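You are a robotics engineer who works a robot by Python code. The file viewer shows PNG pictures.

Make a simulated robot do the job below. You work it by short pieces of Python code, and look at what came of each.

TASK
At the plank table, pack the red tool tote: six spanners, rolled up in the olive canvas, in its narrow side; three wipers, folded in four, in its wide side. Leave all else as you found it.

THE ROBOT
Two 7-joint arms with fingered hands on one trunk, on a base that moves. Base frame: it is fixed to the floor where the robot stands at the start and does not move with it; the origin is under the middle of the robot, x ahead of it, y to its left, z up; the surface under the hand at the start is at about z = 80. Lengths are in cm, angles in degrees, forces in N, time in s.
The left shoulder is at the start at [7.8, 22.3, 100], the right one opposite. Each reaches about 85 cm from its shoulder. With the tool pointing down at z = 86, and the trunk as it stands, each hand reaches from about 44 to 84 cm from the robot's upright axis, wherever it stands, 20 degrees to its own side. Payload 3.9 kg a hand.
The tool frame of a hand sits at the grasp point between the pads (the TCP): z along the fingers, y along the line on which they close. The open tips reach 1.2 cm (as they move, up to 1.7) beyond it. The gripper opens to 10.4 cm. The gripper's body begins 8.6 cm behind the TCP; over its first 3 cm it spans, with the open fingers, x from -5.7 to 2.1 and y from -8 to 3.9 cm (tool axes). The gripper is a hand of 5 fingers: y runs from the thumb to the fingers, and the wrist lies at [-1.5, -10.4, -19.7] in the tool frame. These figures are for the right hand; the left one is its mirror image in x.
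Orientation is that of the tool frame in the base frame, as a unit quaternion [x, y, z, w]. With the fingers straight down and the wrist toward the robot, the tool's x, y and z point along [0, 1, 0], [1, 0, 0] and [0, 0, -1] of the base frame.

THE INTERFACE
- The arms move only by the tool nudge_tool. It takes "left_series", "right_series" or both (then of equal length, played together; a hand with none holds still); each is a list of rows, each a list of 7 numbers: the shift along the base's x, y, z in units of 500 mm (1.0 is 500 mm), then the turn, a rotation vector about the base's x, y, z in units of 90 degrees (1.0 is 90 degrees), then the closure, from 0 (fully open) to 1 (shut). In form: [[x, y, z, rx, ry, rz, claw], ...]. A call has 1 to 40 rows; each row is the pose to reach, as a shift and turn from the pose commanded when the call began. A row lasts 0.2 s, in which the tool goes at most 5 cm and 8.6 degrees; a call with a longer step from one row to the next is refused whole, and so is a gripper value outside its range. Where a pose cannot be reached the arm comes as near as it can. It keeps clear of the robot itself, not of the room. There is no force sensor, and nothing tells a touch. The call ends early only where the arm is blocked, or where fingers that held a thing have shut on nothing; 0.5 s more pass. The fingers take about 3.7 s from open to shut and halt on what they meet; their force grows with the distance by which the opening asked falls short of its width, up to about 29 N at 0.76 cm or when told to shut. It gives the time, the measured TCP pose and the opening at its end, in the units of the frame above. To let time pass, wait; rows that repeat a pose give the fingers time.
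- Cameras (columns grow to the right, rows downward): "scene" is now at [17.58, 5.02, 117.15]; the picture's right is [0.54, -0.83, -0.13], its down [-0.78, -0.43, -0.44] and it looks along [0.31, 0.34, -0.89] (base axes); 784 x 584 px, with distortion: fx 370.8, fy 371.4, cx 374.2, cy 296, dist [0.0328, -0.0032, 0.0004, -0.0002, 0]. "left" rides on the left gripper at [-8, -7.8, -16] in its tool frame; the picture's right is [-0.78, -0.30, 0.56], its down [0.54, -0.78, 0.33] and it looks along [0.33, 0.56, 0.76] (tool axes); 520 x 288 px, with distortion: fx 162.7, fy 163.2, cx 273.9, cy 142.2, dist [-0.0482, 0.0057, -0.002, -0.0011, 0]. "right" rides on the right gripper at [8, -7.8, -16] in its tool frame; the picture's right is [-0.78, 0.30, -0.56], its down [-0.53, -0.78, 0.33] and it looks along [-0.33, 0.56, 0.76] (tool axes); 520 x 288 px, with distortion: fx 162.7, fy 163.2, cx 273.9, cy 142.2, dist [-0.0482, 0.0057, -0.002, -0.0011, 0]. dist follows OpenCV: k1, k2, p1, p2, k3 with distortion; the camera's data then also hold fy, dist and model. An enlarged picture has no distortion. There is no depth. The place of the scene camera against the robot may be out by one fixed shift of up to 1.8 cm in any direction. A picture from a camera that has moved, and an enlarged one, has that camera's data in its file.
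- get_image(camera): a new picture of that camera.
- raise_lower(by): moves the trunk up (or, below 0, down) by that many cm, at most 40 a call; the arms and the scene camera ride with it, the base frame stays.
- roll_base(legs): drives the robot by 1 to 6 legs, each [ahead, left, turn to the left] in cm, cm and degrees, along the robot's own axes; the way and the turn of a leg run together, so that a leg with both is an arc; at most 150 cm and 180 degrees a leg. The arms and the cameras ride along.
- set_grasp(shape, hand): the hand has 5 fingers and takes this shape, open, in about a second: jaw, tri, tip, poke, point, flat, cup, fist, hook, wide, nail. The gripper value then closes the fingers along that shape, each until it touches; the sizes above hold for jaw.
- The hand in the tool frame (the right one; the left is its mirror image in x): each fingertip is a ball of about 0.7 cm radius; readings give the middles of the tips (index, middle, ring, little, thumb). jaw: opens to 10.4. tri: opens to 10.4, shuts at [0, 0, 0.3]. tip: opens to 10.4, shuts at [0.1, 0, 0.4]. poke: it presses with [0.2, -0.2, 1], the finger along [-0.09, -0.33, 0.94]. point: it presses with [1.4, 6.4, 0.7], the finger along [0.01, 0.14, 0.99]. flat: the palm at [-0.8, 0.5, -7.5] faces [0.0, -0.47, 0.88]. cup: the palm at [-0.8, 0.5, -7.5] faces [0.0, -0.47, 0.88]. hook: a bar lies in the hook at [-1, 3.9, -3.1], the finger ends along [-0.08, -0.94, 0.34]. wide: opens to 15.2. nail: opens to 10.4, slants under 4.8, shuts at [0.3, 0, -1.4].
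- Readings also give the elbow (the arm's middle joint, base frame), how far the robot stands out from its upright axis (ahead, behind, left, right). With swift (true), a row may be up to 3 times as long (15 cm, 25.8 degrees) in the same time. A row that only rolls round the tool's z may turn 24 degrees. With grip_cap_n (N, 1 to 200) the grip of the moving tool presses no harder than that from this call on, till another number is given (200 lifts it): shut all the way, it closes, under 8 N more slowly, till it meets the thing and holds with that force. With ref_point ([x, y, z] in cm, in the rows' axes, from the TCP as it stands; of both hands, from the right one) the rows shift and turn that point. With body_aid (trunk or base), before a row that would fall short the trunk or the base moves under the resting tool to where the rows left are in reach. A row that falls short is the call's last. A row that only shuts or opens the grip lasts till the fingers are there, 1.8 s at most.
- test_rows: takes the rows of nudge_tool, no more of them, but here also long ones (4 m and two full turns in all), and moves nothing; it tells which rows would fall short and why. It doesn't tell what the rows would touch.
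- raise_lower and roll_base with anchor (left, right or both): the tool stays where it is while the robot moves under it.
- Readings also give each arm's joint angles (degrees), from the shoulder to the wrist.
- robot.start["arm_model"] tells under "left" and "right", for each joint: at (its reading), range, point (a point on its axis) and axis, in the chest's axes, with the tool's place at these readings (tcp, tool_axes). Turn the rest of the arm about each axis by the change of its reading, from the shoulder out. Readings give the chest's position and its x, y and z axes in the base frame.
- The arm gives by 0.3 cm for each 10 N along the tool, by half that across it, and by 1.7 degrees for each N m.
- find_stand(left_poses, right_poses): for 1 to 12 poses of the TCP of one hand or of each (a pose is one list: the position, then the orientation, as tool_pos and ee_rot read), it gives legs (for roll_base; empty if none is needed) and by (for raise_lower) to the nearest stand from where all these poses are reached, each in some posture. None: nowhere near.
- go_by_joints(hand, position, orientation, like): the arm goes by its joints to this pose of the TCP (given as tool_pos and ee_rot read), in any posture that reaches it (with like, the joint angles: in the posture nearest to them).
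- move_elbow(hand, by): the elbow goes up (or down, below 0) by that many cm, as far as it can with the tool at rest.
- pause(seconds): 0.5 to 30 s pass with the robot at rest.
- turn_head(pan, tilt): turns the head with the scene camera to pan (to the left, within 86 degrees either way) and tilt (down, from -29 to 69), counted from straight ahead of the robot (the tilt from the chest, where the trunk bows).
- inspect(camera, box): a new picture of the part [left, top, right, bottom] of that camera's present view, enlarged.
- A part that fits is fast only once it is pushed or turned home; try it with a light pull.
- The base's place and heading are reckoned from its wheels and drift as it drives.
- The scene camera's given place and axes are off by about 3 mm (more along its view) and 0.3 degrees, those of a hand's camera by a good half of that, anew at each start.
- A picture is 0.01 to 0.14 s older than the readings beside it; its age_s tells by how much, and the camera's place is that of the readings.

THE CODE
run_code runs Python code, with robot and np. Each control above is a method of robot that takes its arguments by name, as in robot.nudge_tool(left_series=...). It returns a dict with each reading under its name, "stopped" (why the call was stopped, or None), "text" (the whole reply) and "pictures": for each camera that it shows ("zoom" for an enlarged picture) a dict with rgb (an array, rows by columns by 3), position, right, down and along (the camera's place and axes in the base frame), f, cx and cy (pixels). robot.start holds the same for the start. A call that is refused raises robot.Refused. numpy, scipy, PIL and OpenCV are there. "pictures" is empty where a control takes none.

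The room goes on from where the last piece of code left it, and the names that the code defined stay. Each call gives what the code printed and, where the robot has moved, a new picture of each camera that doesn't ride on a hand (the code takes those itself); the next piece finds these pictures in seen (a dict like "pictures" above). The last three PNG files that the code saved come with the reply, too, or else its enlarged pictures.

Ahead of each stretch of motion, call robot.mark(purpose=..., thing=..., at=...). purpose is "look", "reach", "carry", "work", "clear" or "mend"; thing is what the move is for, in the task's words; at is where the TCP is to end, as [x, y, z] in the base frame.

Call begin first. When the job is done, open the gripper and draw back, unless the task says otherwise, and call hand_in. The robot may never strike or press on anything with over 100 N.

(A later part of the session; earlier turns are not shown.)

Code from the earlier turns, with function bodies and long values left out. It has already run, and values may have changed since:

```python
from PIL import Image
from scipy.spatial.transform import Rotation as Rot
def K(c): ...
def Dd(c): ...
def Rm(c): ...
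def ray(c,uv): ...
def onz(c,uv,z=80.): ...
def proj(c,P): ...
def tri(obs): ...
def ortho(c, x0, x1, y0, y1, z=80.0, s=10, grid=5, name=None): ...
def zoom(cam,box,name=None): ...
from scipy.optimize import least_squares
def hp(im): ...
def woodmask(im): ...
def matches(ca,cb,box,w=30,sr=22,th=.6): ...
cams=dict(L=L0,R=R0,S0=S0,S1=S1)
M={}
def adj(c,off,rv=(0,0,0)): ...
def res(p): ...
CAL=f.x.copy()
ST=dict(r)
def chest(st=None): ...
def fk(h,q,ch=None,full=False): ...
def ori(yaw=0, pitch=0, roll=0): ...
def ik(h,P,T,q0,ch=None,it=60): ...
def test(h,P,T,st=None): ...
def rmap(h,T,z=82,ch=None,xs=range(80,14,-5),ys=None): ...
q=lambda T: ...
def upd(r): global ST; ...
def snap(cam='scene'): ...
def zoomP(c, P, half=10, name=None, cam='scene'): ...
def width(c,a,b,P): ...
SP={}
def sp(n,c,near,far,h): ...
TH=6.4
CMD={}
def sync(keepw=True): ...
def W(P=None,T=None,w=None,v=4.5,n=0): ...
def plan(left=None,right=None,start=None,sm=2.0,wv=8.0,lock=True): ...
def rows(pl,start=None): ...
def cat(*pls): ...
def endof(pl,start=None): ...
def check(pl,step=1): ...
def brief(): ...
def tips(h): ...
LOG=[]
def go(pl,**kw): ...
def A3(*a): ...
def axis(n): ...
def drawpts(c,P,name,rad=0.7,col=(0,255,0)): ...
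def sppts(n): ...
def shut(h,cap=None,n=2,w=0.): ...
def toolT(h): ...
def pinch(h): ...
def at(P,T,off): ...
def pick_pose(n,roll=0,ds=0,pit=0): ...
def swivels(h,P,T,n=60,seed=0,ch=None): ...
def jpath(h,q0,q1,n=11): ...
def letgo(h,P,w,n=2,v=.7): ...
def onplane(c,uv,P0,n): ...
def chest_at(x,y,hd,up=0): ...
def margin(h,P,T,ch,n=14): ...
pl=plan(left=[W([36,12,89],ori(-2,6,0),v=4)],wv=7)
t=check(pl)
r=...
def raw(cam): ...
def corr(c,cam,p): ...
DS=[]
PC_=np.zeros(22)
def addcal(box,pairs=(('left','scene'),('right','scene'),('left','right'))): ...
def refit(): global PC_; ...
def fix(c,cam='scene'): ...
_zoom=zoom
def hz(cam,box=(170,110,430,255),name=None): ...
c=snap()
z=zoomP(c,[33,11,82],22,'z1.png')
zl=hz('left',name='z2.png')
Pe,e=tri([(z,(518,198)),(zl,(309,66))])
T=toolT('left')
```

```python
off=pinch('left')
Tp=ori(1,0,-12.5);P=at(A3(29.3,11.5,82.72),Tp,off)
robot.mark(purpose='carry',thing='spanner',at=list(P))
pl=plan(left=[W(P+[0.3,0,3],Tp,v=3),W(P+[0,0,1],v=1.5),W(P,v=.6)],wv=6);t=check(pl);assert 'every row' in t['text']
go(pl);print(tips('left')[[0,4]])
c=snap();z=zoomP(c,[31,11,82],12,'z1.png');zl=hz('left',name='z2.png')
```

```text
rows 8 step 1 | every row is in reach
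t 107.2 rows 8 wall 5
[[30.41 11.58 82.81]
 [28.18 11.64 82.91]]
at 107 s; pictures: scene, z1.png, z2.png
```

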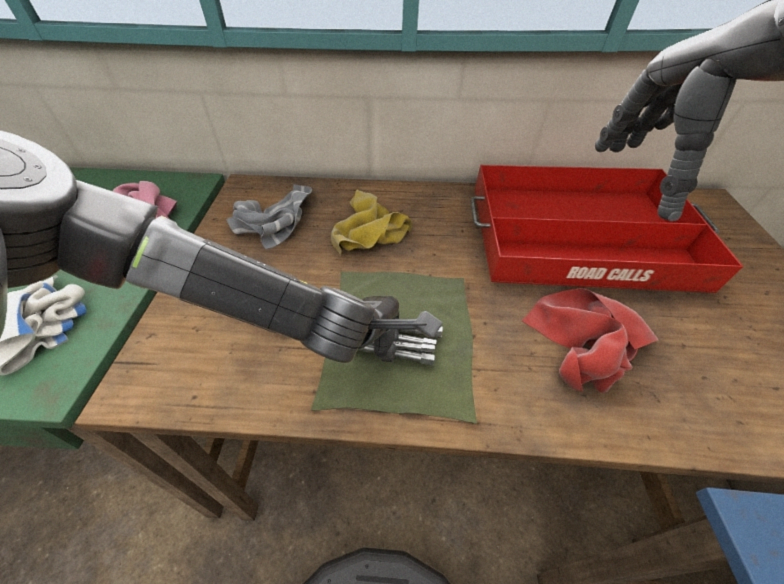

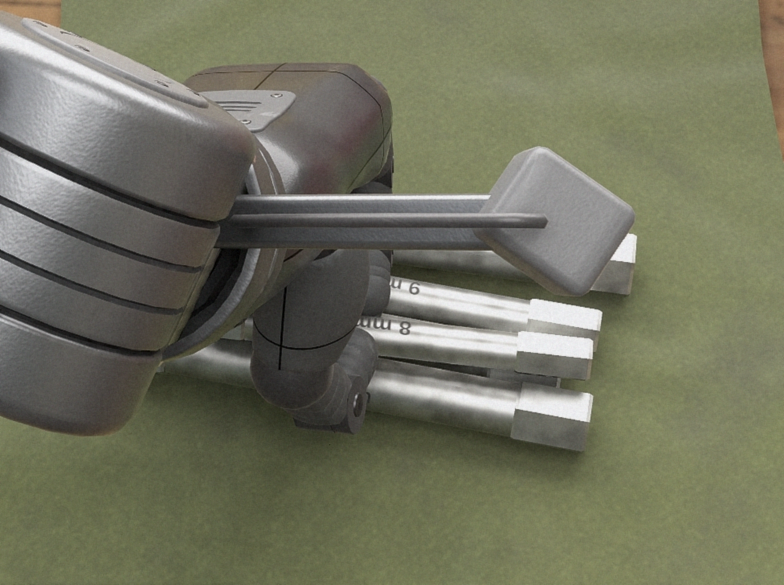

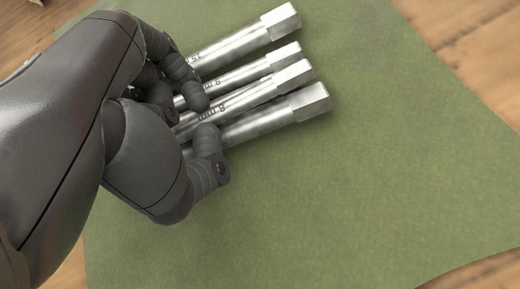

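```python
shut('left',None,2,2.1)
SP['B']['c']=A3(31.1,36.7,80.7);SP['B']['yaw']=76.5
gB,TB=pick_pose('B')
robot.mark(purpose='reach',thing='spanner',at=list(gB))
pl=plan(left=[W(P+[0,0.5,3],v=2),W([31,28,86],TB,2.6),W(gB+[0,0,3],v=3)]);t=check(cat(pl,plan(left=[W(gB-[0,0,.2])],start=endof(pl))));assert 'every row' in t['text']
go(pl);brief()
c=snap();z=zoomP(c,[31,11,81],12,'z1.png');zl=hz('left');drawpts(zl,sppts('B'),'z2.png',.65);ortho(z,20,45,-5,28,z=81,s=25,name='o0.png');
```

```text
t 108.9 rows 2 wall 5
rows 14 step 1 | every row is in reach
t 112.6 rows 11 wall 4
left [31.16, 36.89, 82.27] ypr [-13.65  -0.07   0.09] w 2.56 q [97.7, 55.1, -123.1, 102.7, 53.6, -31.2, 50.9] elb [-0.1, 56.5, 116.8] err [ 0.01 -0.    0.05]
right [31.58, -10.56, 115.02] ypr [12.66 -0.18  0.14] w 10.36 q [97.3, 53.2, -58.6, 113.3, -103.6, 98.1, -130.9] elb [12.1, -38.5, 118.9] err [-0.02  0.15  0.11]
at 113 s; pictures: scene, z1.png, z2.png, o0.png
```

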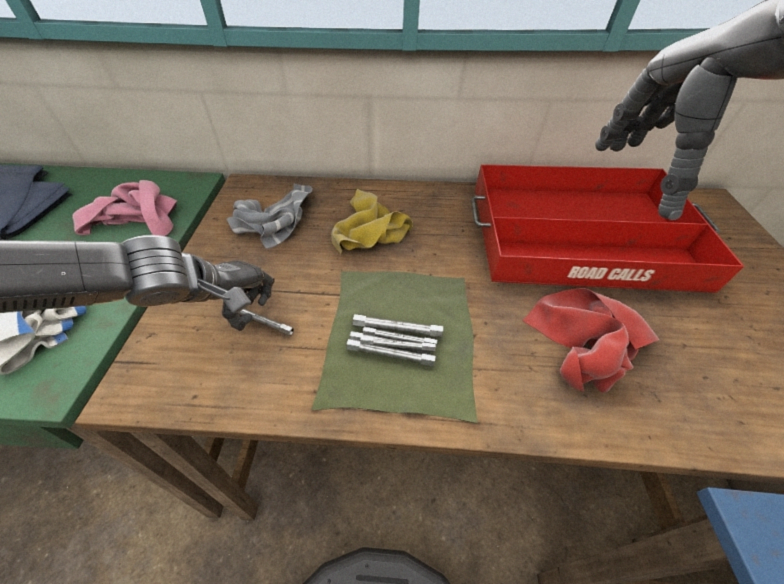

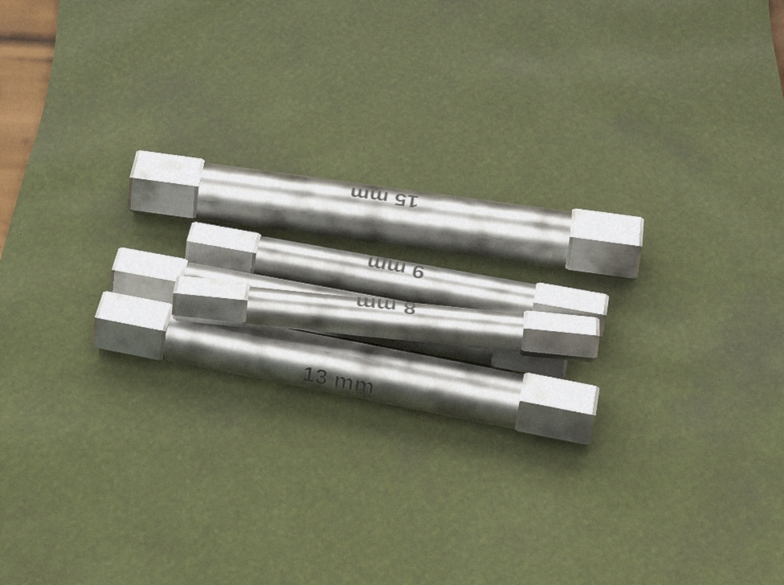

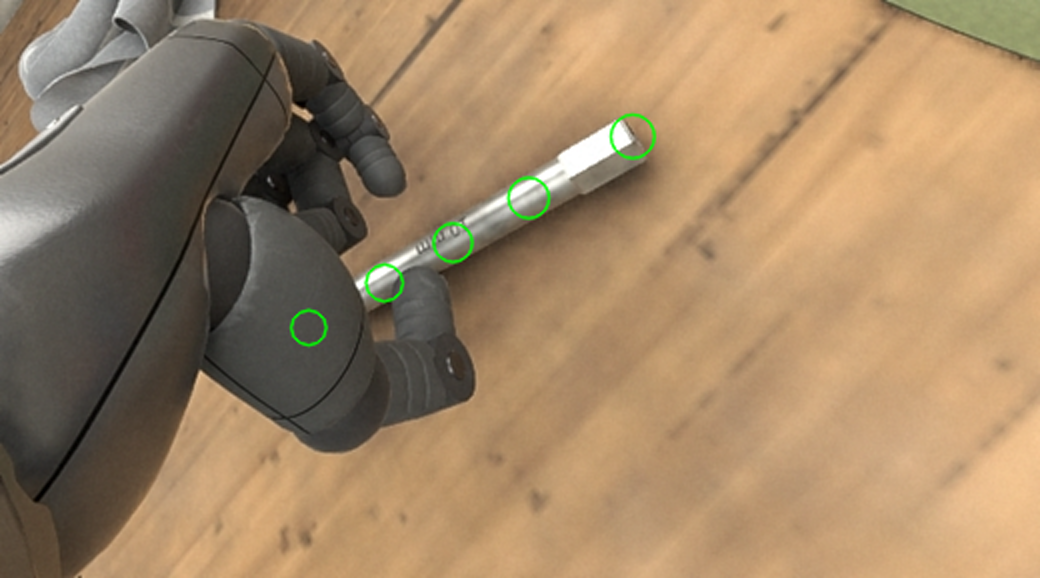

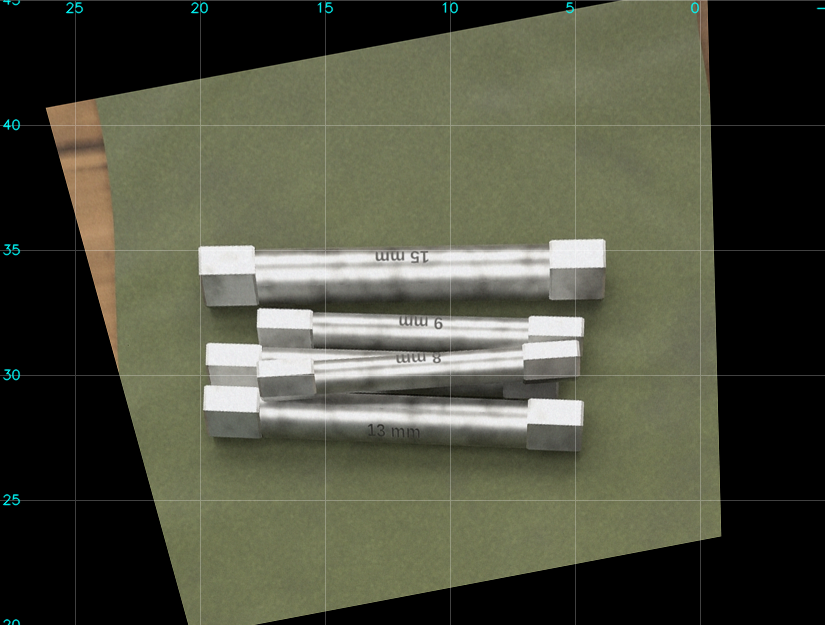

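```python
g=gB+[0,0.1,-.1]
go(plan(left=[W(g+[0,0,1],v=2),W(g,v=.8)],sm=1.5));print(tips('left')[[0,4]])
shut('left',7,1);print(ST['left_grip_width'],ST['left_fingertips'])
off=A3(-.3,-.15,-1.45);Tp=ori(0.5,0,0);P=at(A3(32.5,11.3,82.8),Tp,off)
robot.mark(purpose='carry',thing='spanner',at=list(P))
go(plan(left=[W(g+[0,0,1.6],v=.8),W(g+[0.3,-3,6],v=2.2),W(P+[0,3,4.5],Tp,v=4),W(P+[0,0,2.5],v=2)]));brief();print(ST['left_fingertips'])
c=snap();z=zoomP(c,[31,11,82],12,'z1.png');zl=hz('left',name='z2.png')
```

```text
t 113.7 rows 4 wall 1
[[33.02 36.3  80.62]
 [29.19 37.29 80.7 ]]
t 115.3 rows 1 wall 2
1.14 [[-0.27, 1.19, -1.42], [0.9, -0.38, -5.33], [2.47, -0.73, -6.13], [3.58, -0.74, -6.75], [-0.27, -1.42, -1.5]]
t 119.1 rows 14 wall 5
left [32.68, 11.67, 83.94] ypr [ 0.49 -0.08 -0.08] w 0.92 q [89.9, 17.8, -109.9, 99.7, 43.6, -66.4, 92.5] elb [13.5, 40.3, 114.3] err [0.03 0.07 0.09]
right [31.57, -10.69, 115.0] ypr [12.82 -0.18  0.14] w 10.36 q [97.0, 53.3, -58.7, 113.6, -103.8, 97.9, -130.8] elb [12.0, -38.5, 119.1] err [-0.03  0.02  0.09]
[[-0.36, 1.15, -1.35], [0.9, -0.19, -5.91], [2.53, -0.49, -6.48], [3.65, -0.48, -7.06], [-0.27, -1.42, -1.5]]
at 119 s; pictures: scene, z1.png, z2.png
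```

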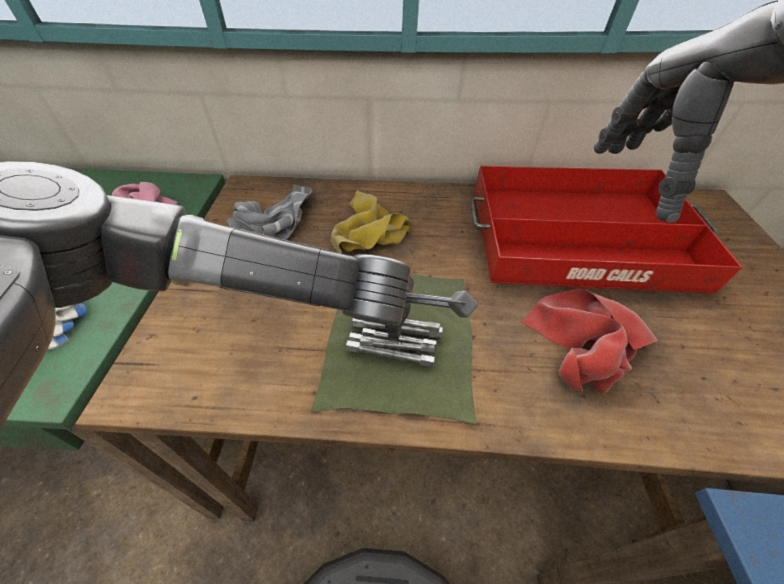

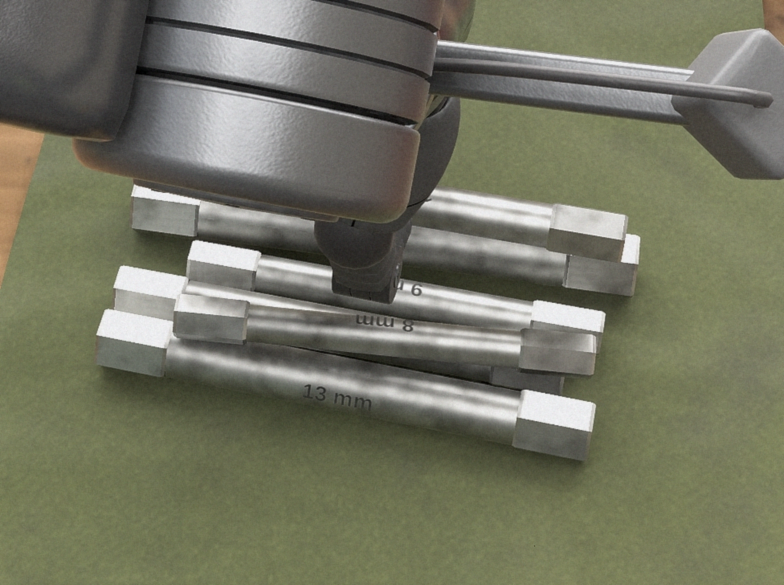

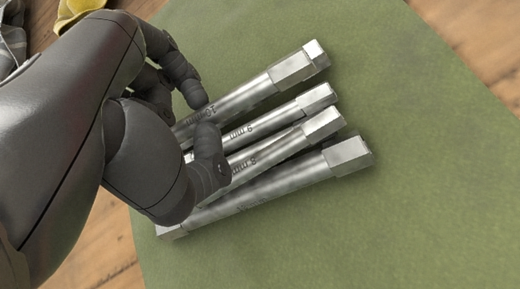

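```python
Pe,e=tri([(z,(625,236)),(zl,(310,63))]);T=toolT('left');le=T.T@(Pe-ST['left_tool_pos']);print(Pe,e,le,pinch('left'))
d=le-pinch('left');tilt=np.degrees(np.arctan2(d[2],-d[0]));yw=np.degrees(np.arctan2(d[1],-d[0]));print(tilt,yw)
assert abs(tilt)<20
Tp=ori(0.5-yw,0,-tilt);P=at(A3(32.5,11.3,82.8),Tp,pinch('left'))
pl=plan(left=[W(P+[0,0,1],Tp,v=1.5),W(P,v=.6)],wv=6,sm=1.5);pl['left']+=[[P,Tp,2.3]]*2
go(pl);print(tips('left')[[0,4]])
c=snap();z=zoomP(c,[31,11,82],12,'z1.png');zl=hz('left',name='z2.png')
```

```text
[31.44  4.63 86.08] [0.04818044393594243, 0.04818044393594738] [-7.03 -1.29 -2.13] [-0.32 -0.14 -1.43]
-6.0003621694695 -9.789484446290992
t 122.0 rows 8 wall 9
[[34.27 11.91 82.94]
 [30.73 11.09 82.98]]
at 122 s; pictures: scene, z1.png, z2.png
```

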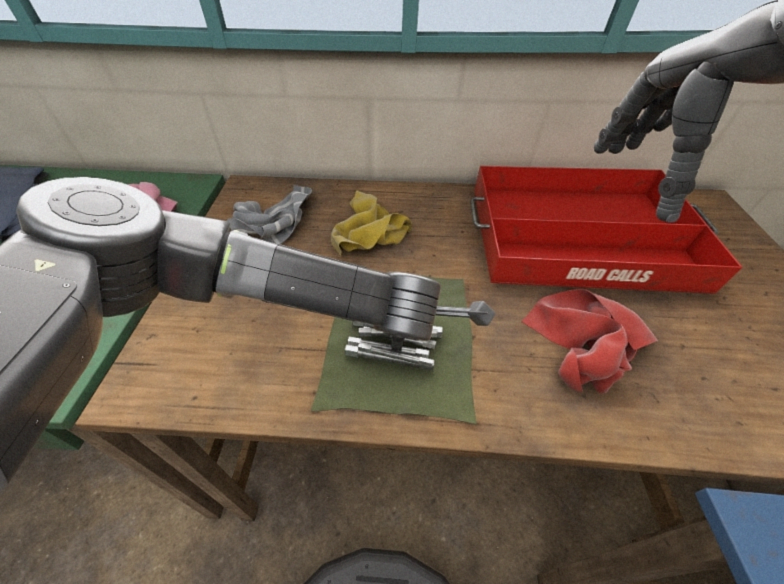

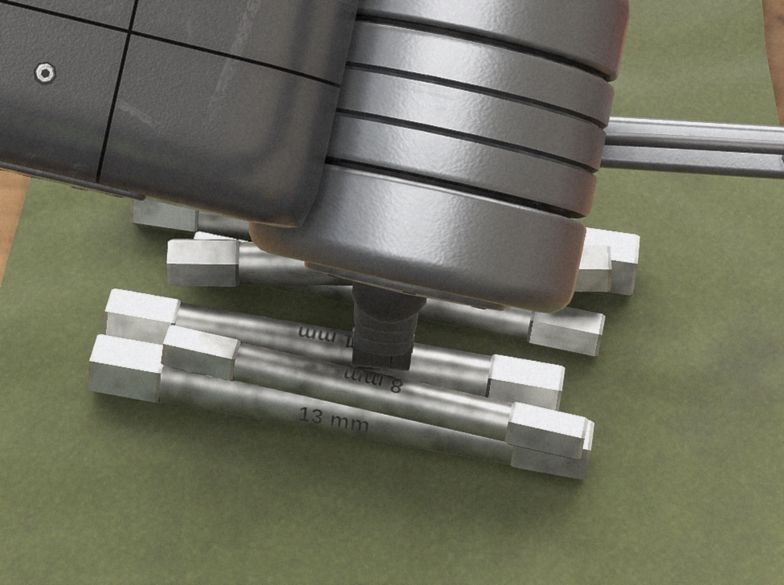

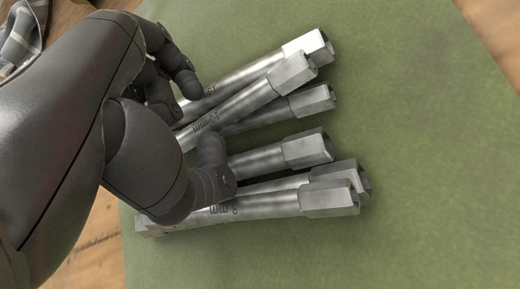

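```python
TL=ori(TH-20,-3);TR=ori(TH+20,-3)
robot.mark(purpose='reach',thing='olive canvas',at=[19,19.3,81.2])
pl=plan(left=[W(P+[0,0,3.5],v=2),W([21,22,88],TL,6)],right=[W([21.5,-2,89],TR,5)],lock=False);t=check(pl);assert 'every row' in t['text']
go(pl,grip_cap_n=200)
upd(robot.set_grasp(shape='jaw',hand='left'));CMD['left'][2]=10.4;brief()
c=snap();z=zoomP(c,[30,11,82],20,'z1.png');zl=hz('left',(100,0,520,232),name='z2.png');ortho(hz('right',(0,0,420,232)),10,45,-8,30,z=80.2,s=20,name='o0.png');
```

```text
rows 12 step 1 | every row is in reach
t 125.8 rows 12 wall 5
left [21.02, 22.05, 88.1] ypr [-13.48  -3.03  -0.05] w 9.58 q [97.5, 47.6, -116.2, 133.4, 33.8, -61.1, 84.8] elb [3.5, 54.0, 117.4] err [0.02 0.05 0.1 ]
right [21.35, -1.87, 89.15] ypr [26.4  -3.02  0.12] w 4.99 q [63.3, 53.1, -77.9, 139.3, -146.6, 77.7, -113.8] elb [9.9, -38.5, 106.3] err [-0.15  0.13  0.15]
at 127 s; pictures: scene, z1.png, z2.png, o0.png
```

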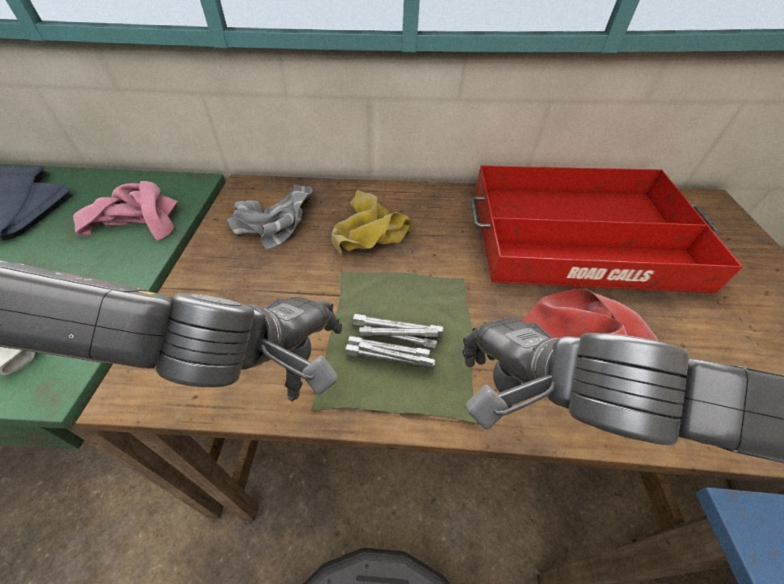

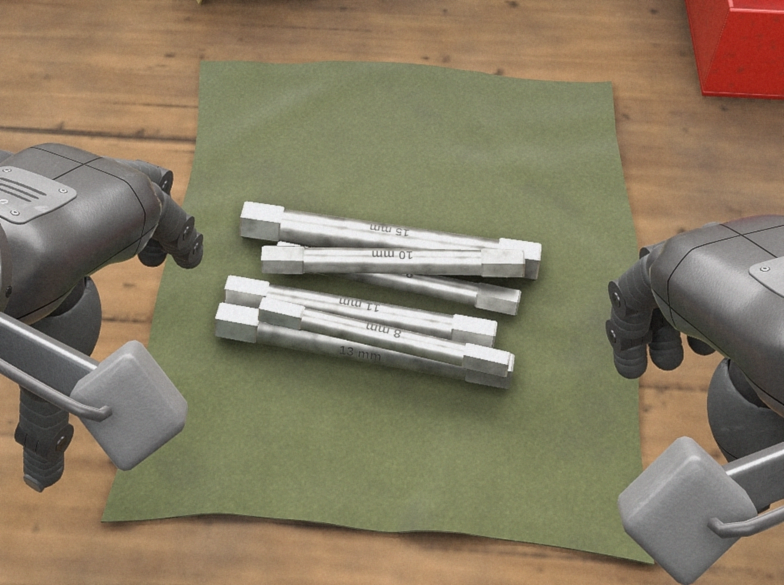

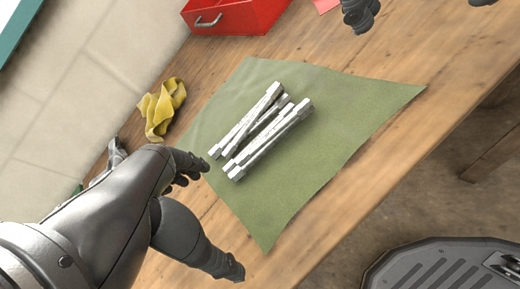

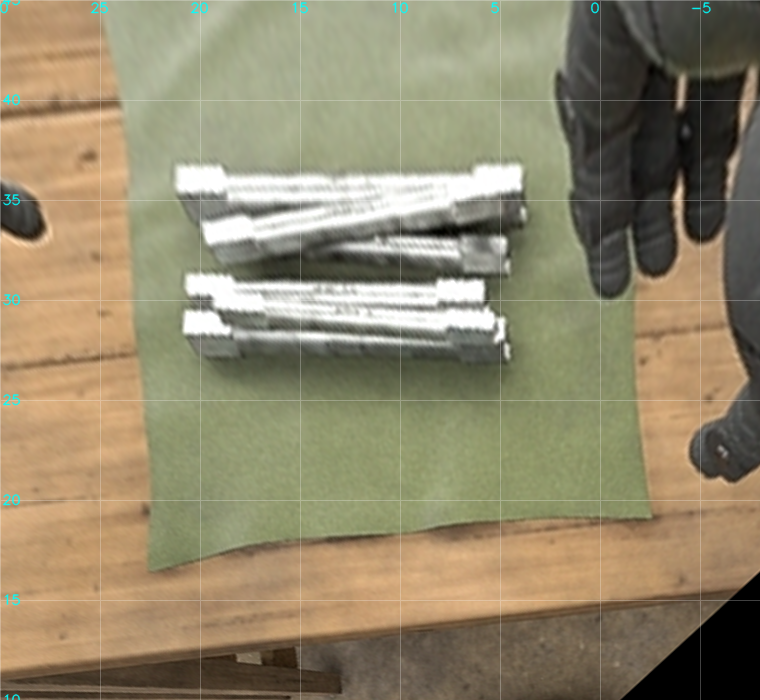

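```python
def ydir(T): d=T[:,1].copy();d[2]=0;return d/np.linalg.norm(d)
w0=3.3
gL=A3(16.85,19.6,80.88)+ydir(TL)*(w0/2+.8);gR=A3(18.6,0.3,80.85)+ydir(TR)*(w0/2+.8)
pl=plan(left=[W(gL+[0,0,2],TL,w0),W(gL,v=.9)],right=[W(gR+[0,0,2],TR,w0),W(gR,v=.9)]);t=check(pl);assert 'every row' in t['text']
go(pl);brief();print(tips('left'),tips('right'))
gL2=gL+ydir(TL)*1.5;gR2=gR+ydir(TR)*1.5
go(plan(left=[W(gL2,w=0),W(n=2)],right=[W(gR2,w=0),W(n=2)],sm=1));brief();print(tips('left'),tips('right'))
c=snap();z=zoomP(c,[22,11,82],20,'z1.png');zl=hz('left',(220,110,400,210),name='z2.png');zr=hz('right',(150,110,330,210),name='z3.png')
```

```text
rows 17 step 1 | every row is in reach
t 130.8 rows 17 wall 7
left [19.27, 18.98, 81.24] ypr [-13.49  -3.19  -0.03] w 3.29 q [85.4, 39.9, -118.9, 129.6, 19.2, -64.9, 93.9] elb [6.4, 51.0, 112.2] err [ 0.04 -0.04  0.36]
right [20.67, 1.55, 81.34] ypr [26.4  -2.96  0.22] w 3.38 q [54.2, 45.0, -84.8, 130.9, -162.0, 74.6, -110.0] elb [10.2, -35.2, 101.4] err [-0.12  0.16  0.49]
[[21.51 17.82 80.94]
 [21.88 19.51 80.98]
 [22.39 21.02 81.38]
 [22.7  22.55 82.6 ]
 [17.34 19.47 80.95]] [[22.52  3.18 81.05]
 [23.35  1.64 81.11]
 [24.14  0.27 81.5 ]
 [24.95 -1.12 82.56]
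 [18.47  0.47 80.91]]
t 133.2 rows 9 wall 19
left [20.53, 18.63, 81.21] ypr [-13.65  -3.02  -0.05] w 0.0 q [85.7, 38.8, -118.0, 127.1, 21.1, -63.4, 92.7] elb [6.8, 50.5, 112.3] err [-0.16 -0.04  0.33]
right [21.97, 2.2, 81.21] ypr [26.4  -3.18  0.09] w 0.0 q [55.1, 43.6, -84.4, 128.2, -160.9, 73.6, -110.9] elb [10.7, -34.5, 101.3] err [-0.17  0.14  0.36]
[[20.9  17.88 80.74]
 [20.92 19.73 80.8 ]
 [21.17 21.35 81.17]
 [21.66 22.8  82.4 ]
 [20.37 18.74 80.98]] [[21.74  2.97 80.84]
 [22.46  1.25 80.83]
 [23.16 -0.27 81.17]
 [24.06 -1.61 82.4 ]
 [22.25  2.21 81.07]]
at 134 s; pictures: scene, z1.png, z2.png, z3.png
```

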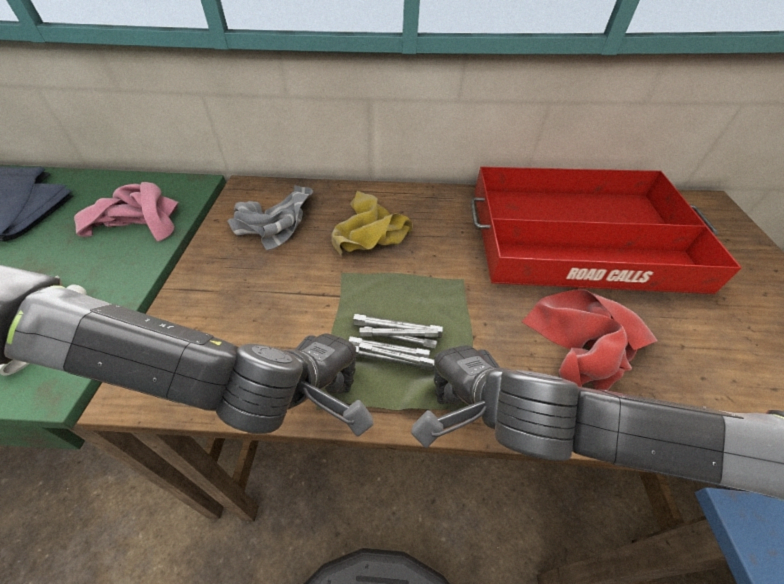

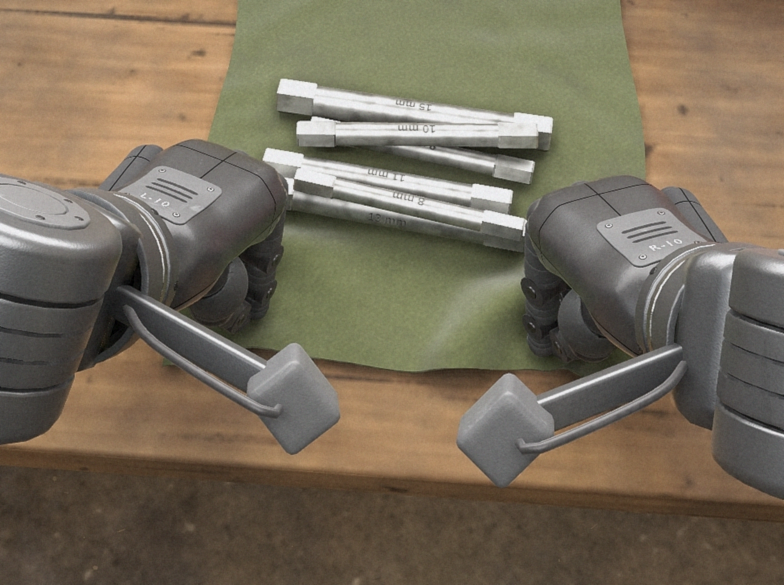

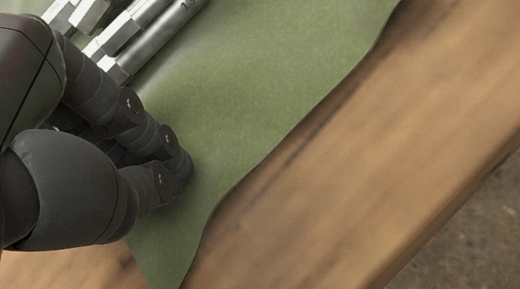

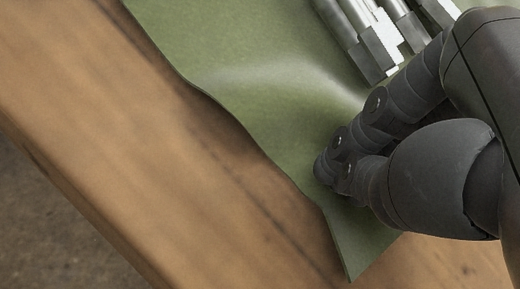

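```python
a=ortho(zl,12,30,10,28,z=80.2,s=35,grid=2);b=ortho(zr,12,30,-6,12,z=80.2,s=35,grid=2);Image.fromarray(np.hstack([a,b])).save('o0.png')
z=zoomP(c,[20,3,81],7,'z1.png');z=zoomP(c,[19,18,81],7,'z2.png')
for l in LOG[-4:]:print(l)
```

```text
('left', 'jaw', 3.29, [[-0.6, 2.43, 0.44], [1.12, 2.4, 0.39], [2.71, 2.56, 0.0], [4.27, 2.57, -1.22], [0.03, -2.0, 0.18]])
('right', 'jaw', 3.38, [[0.64, 2.36, 0.42], [-1.11, 2.43, 0.35], [-2.69, 2.54, -0.04], [-4.29, 2.71, -1.1], [0.01, -2.47, 0.3]])
('left', 'jaw', 0.0, [[-0.64, 0.51, 0.5], [1.16, 0.1, 0.41], [2.79, -0.02, 0.04], [4.32, 0.18, -1.19], [0.07, -0.19, 0.22]])
('right', 'jaw', 0.0, [[0.79, 0.11, 0.38], [-1.07, -0.01, 0.38], [-2.74, -0.03, 0.03], [-4.34, 0.24, -1.19], [-0.12, 0.25, 0.15]])
at 134 s; pictures: o0.png, z1.png, z2.png
```

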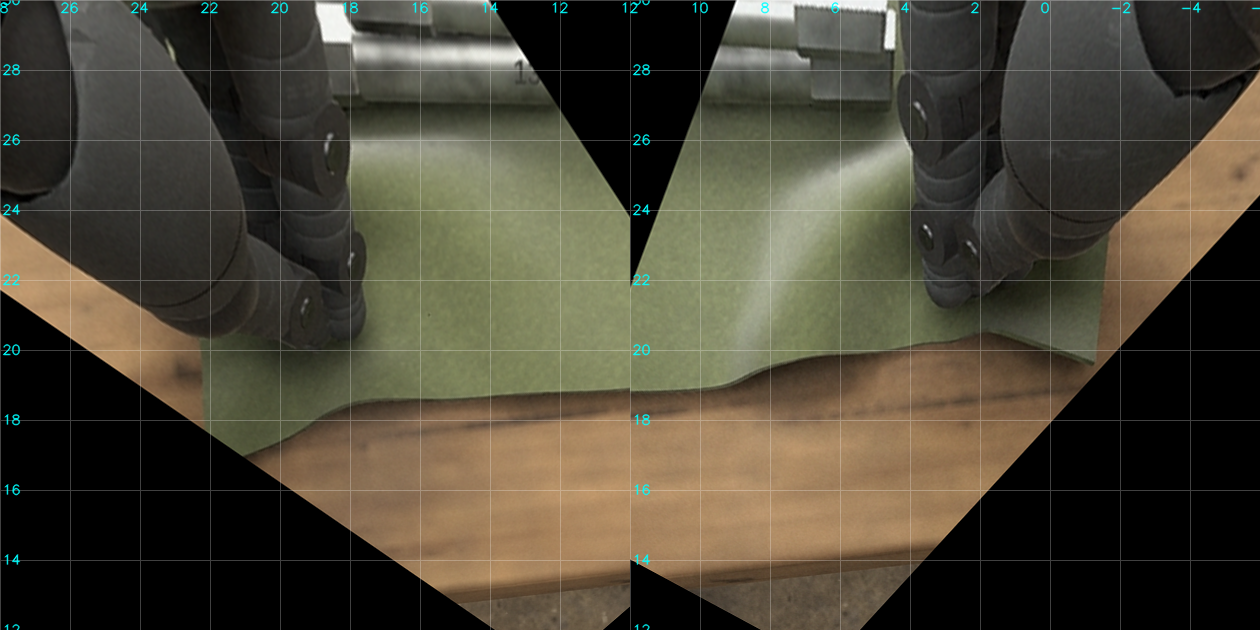

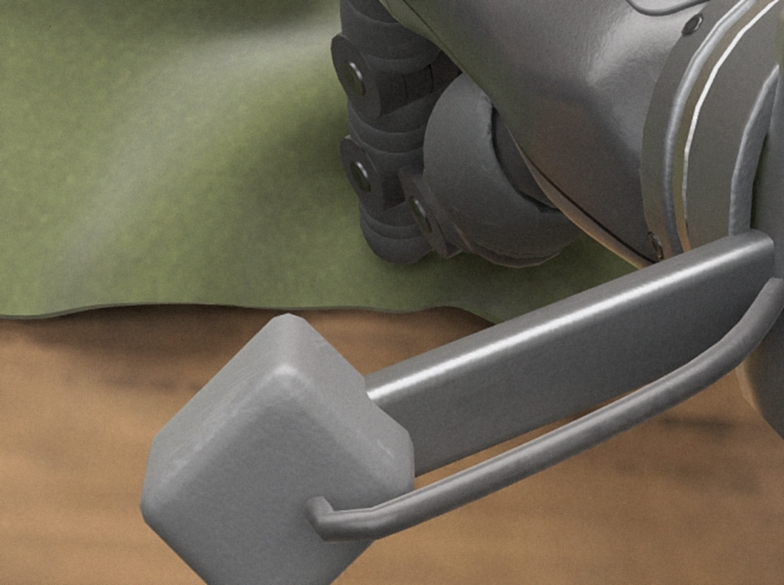

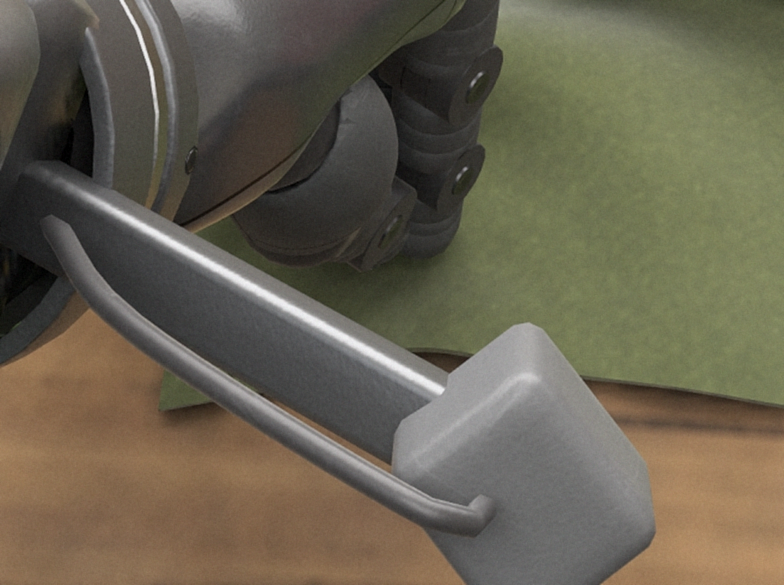

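```python
robot.mark(purpose='work',thing='olive canvas',at=[22,19,83])
go(plan(left=[W(gL2+[0,0,2.2],v=1)],right=[W(gR2+[0,0,2.2],v=1)],sm=1));brief();print(ST['left_fingertips'],ST['right_fingertips'])
c=snap();z=zoomP(c,[22,11,82],20,'z1.png');zl=hz('left',(220,110,400,210),name='z2.png');zr=hz('right',(150,110,330,210),name='z3.png')
```

```text
t 135.0 rows 4 wall 7
left [20.68, 18.69, 83.16] ypr [-13.48  -3.03  -0.05] w 0.0 q [89.3, 39.2, -117.8, 129.1, 24.5, -64.1, 92.4] elb [6.9, 50.7, 113.9] err [-0.01  0.02  0.08]
right [21.99, 2.15, 83.21] ypr [26.4  -3.08  0.03] w 0.0 q [57.2, 43.9, -83.0, 130.6, -157.8, 76.1, -111.2] elb [11.2, -34.6, 102.1] err [-0.15  0.09  0.16]
[[-0.77, 0.61, 0.51], [1.1, 0.14, 0.29], [2.83, 0.4, 0.0], [4.27, 0.49, -1.18], [0.0, -0.2, 0.18]] [[0.79, 0.4, 0.39], [-1.25, 0.19, 0.25], [-2.75, 0.4, 0.15], [-4.31, 0.61, -1.19], [-0.16, 0.02, 0.06]]
at 135 s; pictures: scene, z1.png, z2.png, z3.png
```

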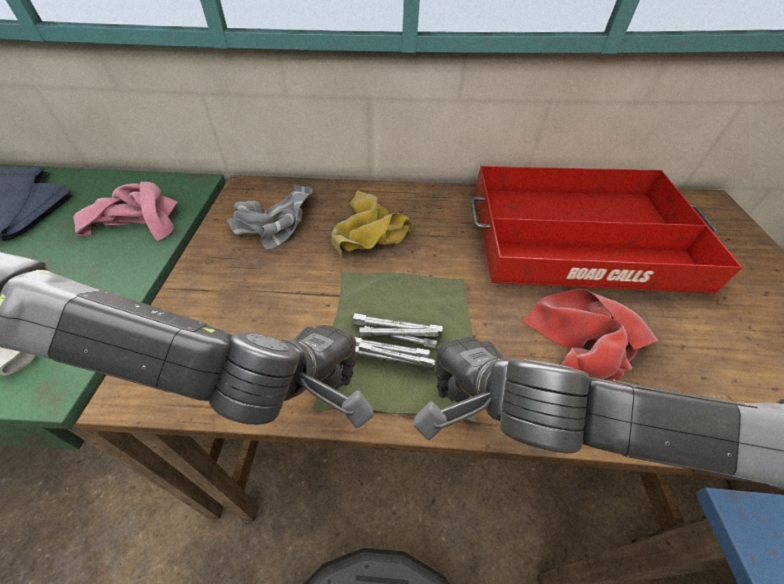

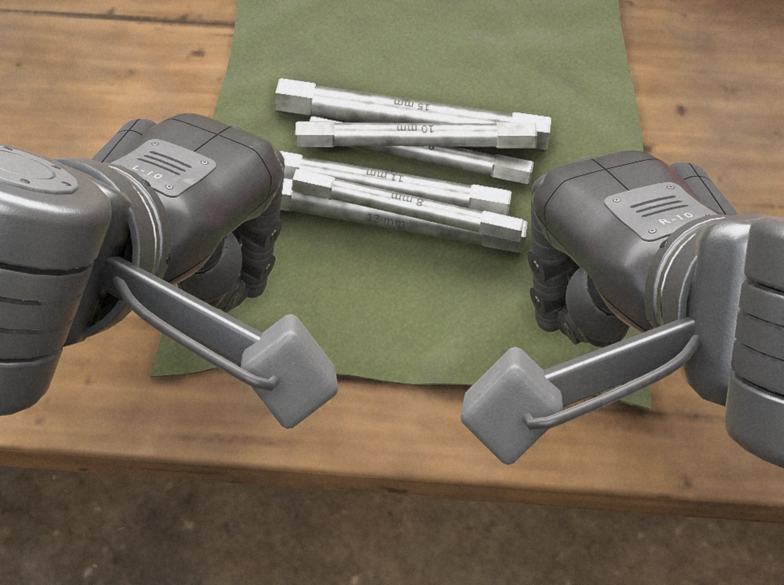

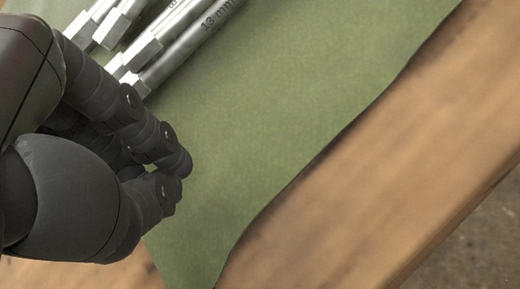

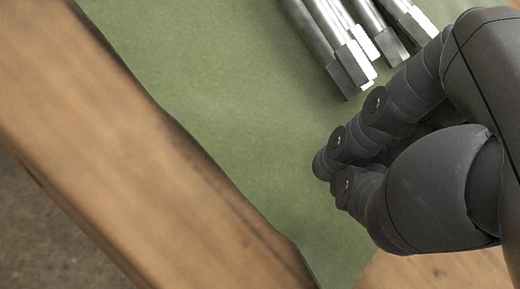

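```python
a=ortho(zl,12,30,10,28,z=80.2,s=35,grid=2);b=ortho(zr,12,30,-6,12,z=80.2,s=35,grid=2);Image.fromarray(np.hstack([a,b])).save('o0.png')
robot.mark(purpose='mend',thing='olive canvas',at=[21,19,81.2])
TL=ori(TH-24,-4);TR=ori(TH+24,0)
w0=5.0
gL=A3(18.0,20.3,81.1)+ydir(TL)*(w0/2+.8);gR=A3(19.9,-.4,81.0)+ydir(TR)*(w0/2+.8)
go(plan(left=[W(gL+[0,0,2.2],TL,w0)],right=[W(gR+[-.5,0,4],TR,4)]))
upd(robot.set_grasp(shape='tip',hand='right'));CMD['right'][2]=10.4
go(plan(right=[W(gR+[0,0,1.5],w=w0)]));brief();print(ST['left_fingertips'],ST['right_fingertips']);print(tips('left'),tips('right'))
c=snap();zl=hz('left',(200,110,400,221),name='z2.png');zr=hz('right',(150,110,350,221),name='z3.png')
```

```text
t 138.0 rows 11 wall 2
t 142.8 rows 12 wall 5
left [21.16, 19.33, 83.37] ypr [-17.34  -3.85   0.01] w 4.92 q [90.2, 41.7, -118.6, 128.7, 23.6, -59.0, 88.3] elb [5.89, 51.8, 114.4] err [0.01 0.03 0.07]
right [22.67, 1.4, 82.69] ypr [30.25 -0.26  0.01] w 4.98 q [59.0, 45.6, -82.9, 127.9, -151.5, 71.4, -117.4] elb [11.2, -35.3, 103.1] err [-0.08  0.13  0.19]
[[-0.59, 3.2, 0.43], [1.15, 3.27, 0.36], [2.83, 3.34, 0.02], [4.28, 3.35, -1.19], [0.05, -3.32, 0.31]] [[-0.03, 3.21, 0.36], [-0.86, -0.4, -4.63], [-2.45, -0.73, -5.59], [-3.64, -0.83, -6.19], [0.04, -3.31, 0.38]]
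[[24.06 17.81 83.16]
 [24.64 19.45 83.23]
 [25.19 21.04 83.58]
 [25.55 22.44 84.78]
 [18.03 20.36 82.84]] [[25.46  2.99 82.34]
 [22.74  0.44 87.32]
 [23.25 -1.1  88.28]
 [23.76 -2.18 88.88]
 [19.79 -0.23 82.3 ]]
at 143 s; pictures: scene, o0.png, z2.png, z3.png
```

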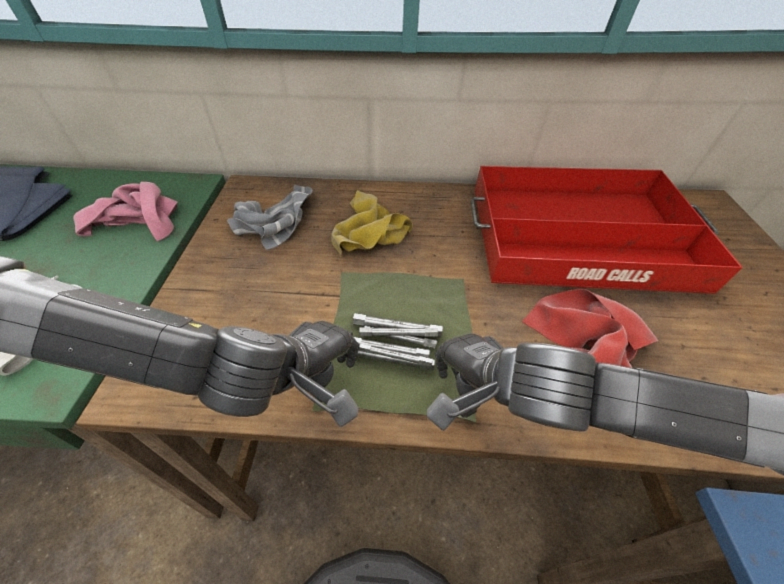

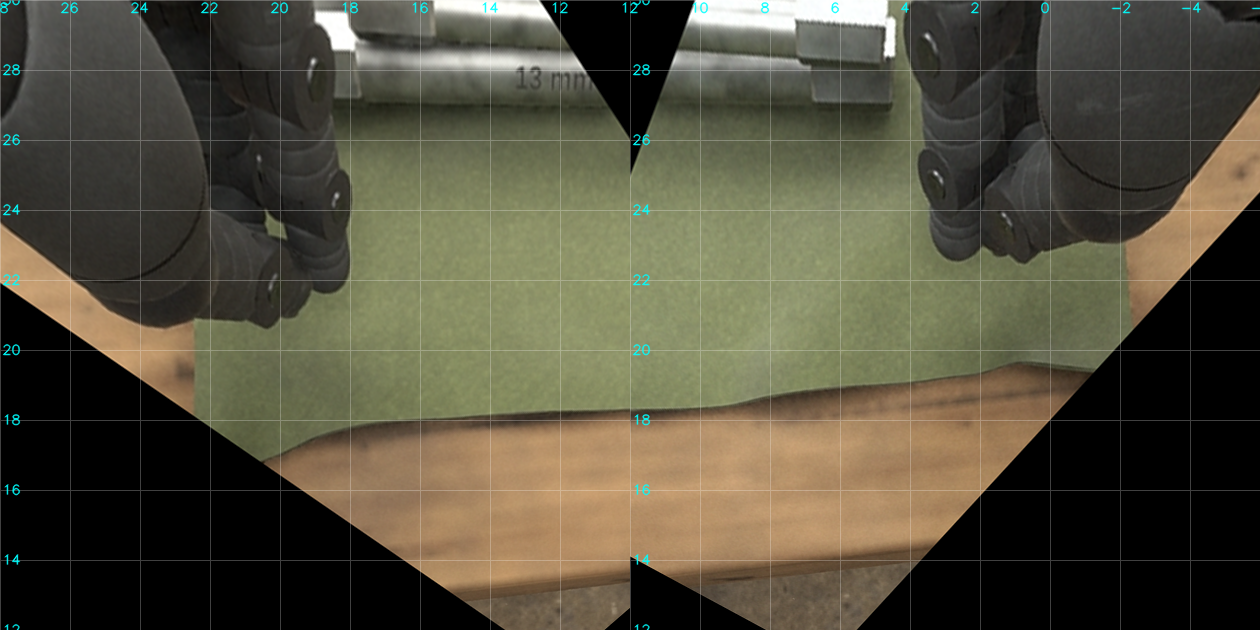

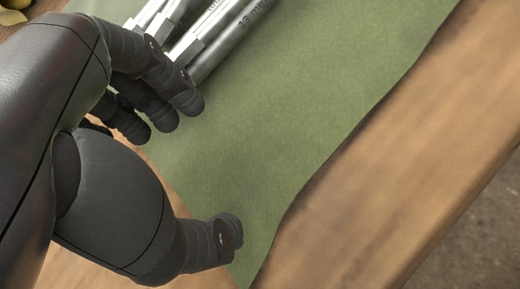

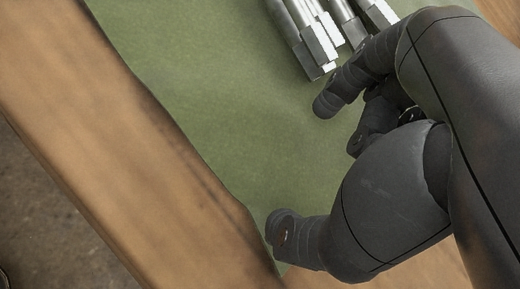

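```python
TL=ori(TH-24,-1.2);gL[2]=80.95;gR=gR+[.35,0,0];gR[2]=80.82
go(plan(left=[W(gL+[0,0,.7],TL,v=1.5),W(gL,v=.6)],right=[W(gR+[0,0,.7],v=1.5),W(gR,v=.6)],sm=1));brief();print(tips('left')[[0,1,4]],tips('right')[[0,4]])
TL=ori(TH-24,-2.5)
go(plan(left=[W(T=TL,w=2.5)],right=[W(w=2.5)],sm=1));brief();print(tips('left')[[0,1,4]],tips('right')[[0,4]])
c=snap();z=zoomP(c,[22,11,82],20,'z1.png');zl=hz('left',(200,110,400,221),name='z2.png');zr=hz('right',(150,110,350,221),name='z3.png')
```

```text
t 143.9 rows 4 wall 5
left [21.08, 19.25, 81.29] ypr [-17.5   -1.4   -0.03] w 4.92 q [88.2, 40.2, -119.0, 125.5, 24.9, -57.4, 87.3] elb [6.4, 51.2, 113.4] err [-0.07 -0.05  0.34]
right [22.96, 1.44, 81.25] ypr [30.25 -0.21 -0.14] w 4.99 q [57.7, 45.2, -83.7, 125.8, -153.2, 69.4, -117.6] elb [11.0, -35.2, 102.6] err [-0.14  0.17  0.43]
[[23.96 17.72 80.94]
 [24.55 19.36 81.01]
 [17.94 20.32 80.94]] [[25.75  3.03 80.9 ]
 [20.08 -0.19 80.86]]
t 145.6 rows 6 wall 13
left [21.13, 19.28, 81.08] ypr [-17.66  -2.52   0.15] w 1.33 q [87.3, 40.5, -119.0, 125.8, 22.4, -57.9, 88.0] elb [6.2, 51.31, 113.0] err [-0.02 -0.02  0.13]
right [22.96, 1.44, 81.1] ypr [30.25 -0.26  0.01] w 1.73 q [57.5, 45.3, -83.8, 125.8, -153.5, 69.2, -117.5] elb [10.9, -35.2, 102.5] err [-0.14  0.17  0.28]
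[[22.02 18.38 80.89]
 [22.68 19.95 80.82]
 [20.76 19.35 81.12]] [[23.8   2.08 80.87]
 [22.08  1.13 80.94]]
at 146 s; pictures: scene, z1.png, z2.png, z3.png
```

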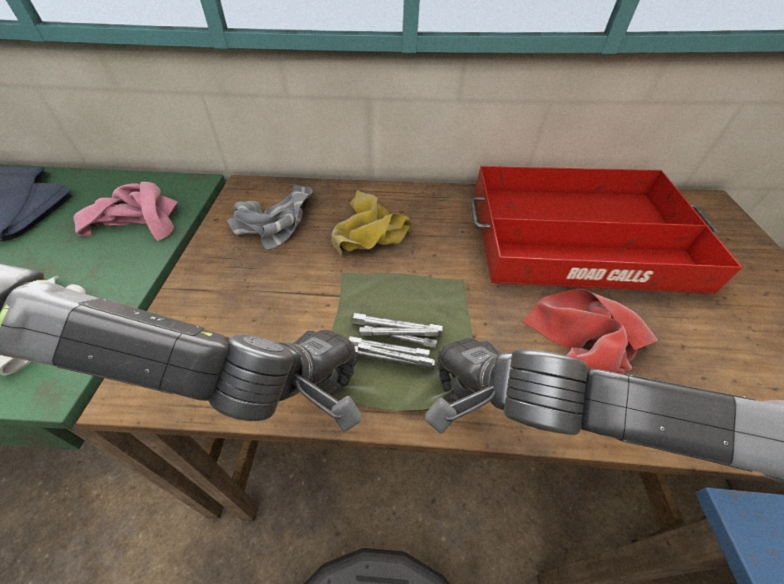

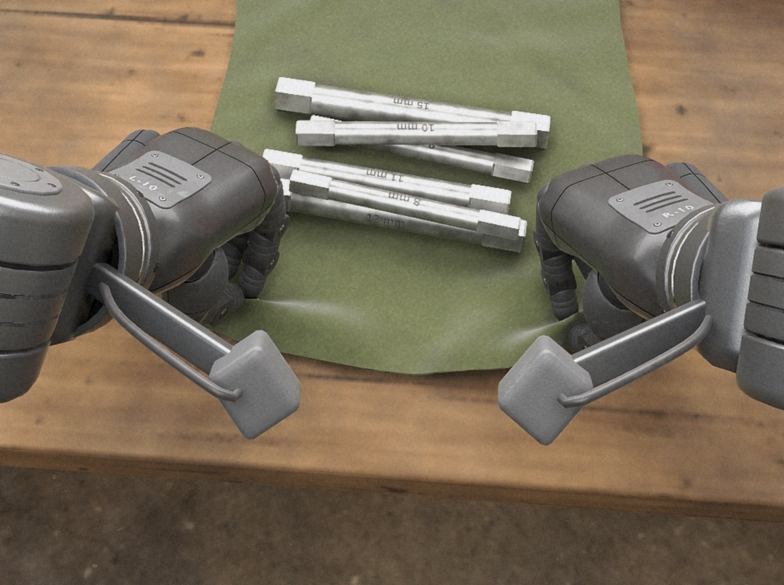

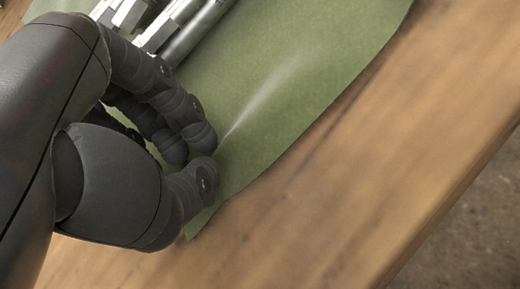

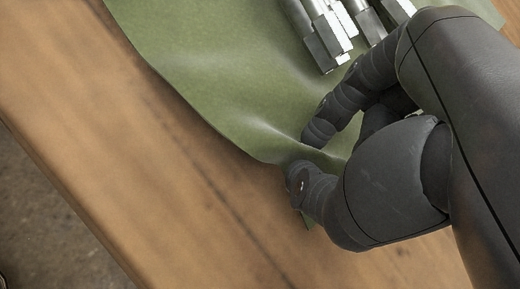

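```python
robot.mark(purpose='work',thing='olive canvas',at=[24,19,85])
shut(['left','right'],None,2);brief();print(ST['left_fingertips'],ST['right_fingertips'])
go(plan(left=[W(gL+[0.4,0,1.5],v=.8),W(gL+[1.6,0,3.6],v=1.2)],right=[W(gR+[0.2,0,1.6],v=.8),W(gR+[1.2,0,3.7],v=1.2)],sm=1.5));brief()
c=snap();z=zoomP(c,[24,11,82],20,'z1.png');zl=hz('left',(200,90,440,223),name='z2.png');zr=hz('right',(110,90,350,223),name='z3.png')
```

```text
t 147.0 rows 2 wall 11
left [21.14, 19.24, 81.16] ypr [-17.66  -2.61   0.08] w 0.2 q [87.4, 40.5, -118.9, 125.9, 22.5, -57.9, 88.0] elb [6.3, 51.3, 113.1] err [-0.01 -0.06  0.21]
right [22.94, 1.4, 81.06] ypr [30.25 -0.26  0.01] w 1.03 q [57.5, 45.3, -83.8, 125.8, -153.6, 69.2, -117.4] elb [10.9, -35.2, 102.5] err [-0.16  0.13  0.24]
[[-1.12, 0.17, 0.23], [1.14, 0.78, 0.35], [2.84, 0.29, 0.14], [4.22, 0.42, -1.19], [-0.12, 0.65, -0.26]] [[0.15, 0.95, 0.18], [-0.86, -0.32, -5.79], [-2.48, -0.47, -6.47], [-3.67, -0.6, -6.97], [0.19, -0.51, 0.0]]
t 148.8 rows 6 wall 16
left [22.75, 19.36, 84.6] ypr [-17.57  -2.36   0.12] w 0.01 q [93.4, 40.8, -117.7, 126.2, 30.5, -56.9, 84.8] elb [6.4, 51.4, 115.8] err [0.   0.06 0.05]
right [24.22, 1.39, 84.64] ypr [30.25 -0.26  0.01] w 0.89 q [62.1, 45.6, -81.2, 126.9, -146.8, 71.7, -119.4] elb [11.9, -35.3, 104.3] err [-0.08  0.12  0.12]
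at 149 s; pictures: scene, z1.png, z2.png, z3.png
```

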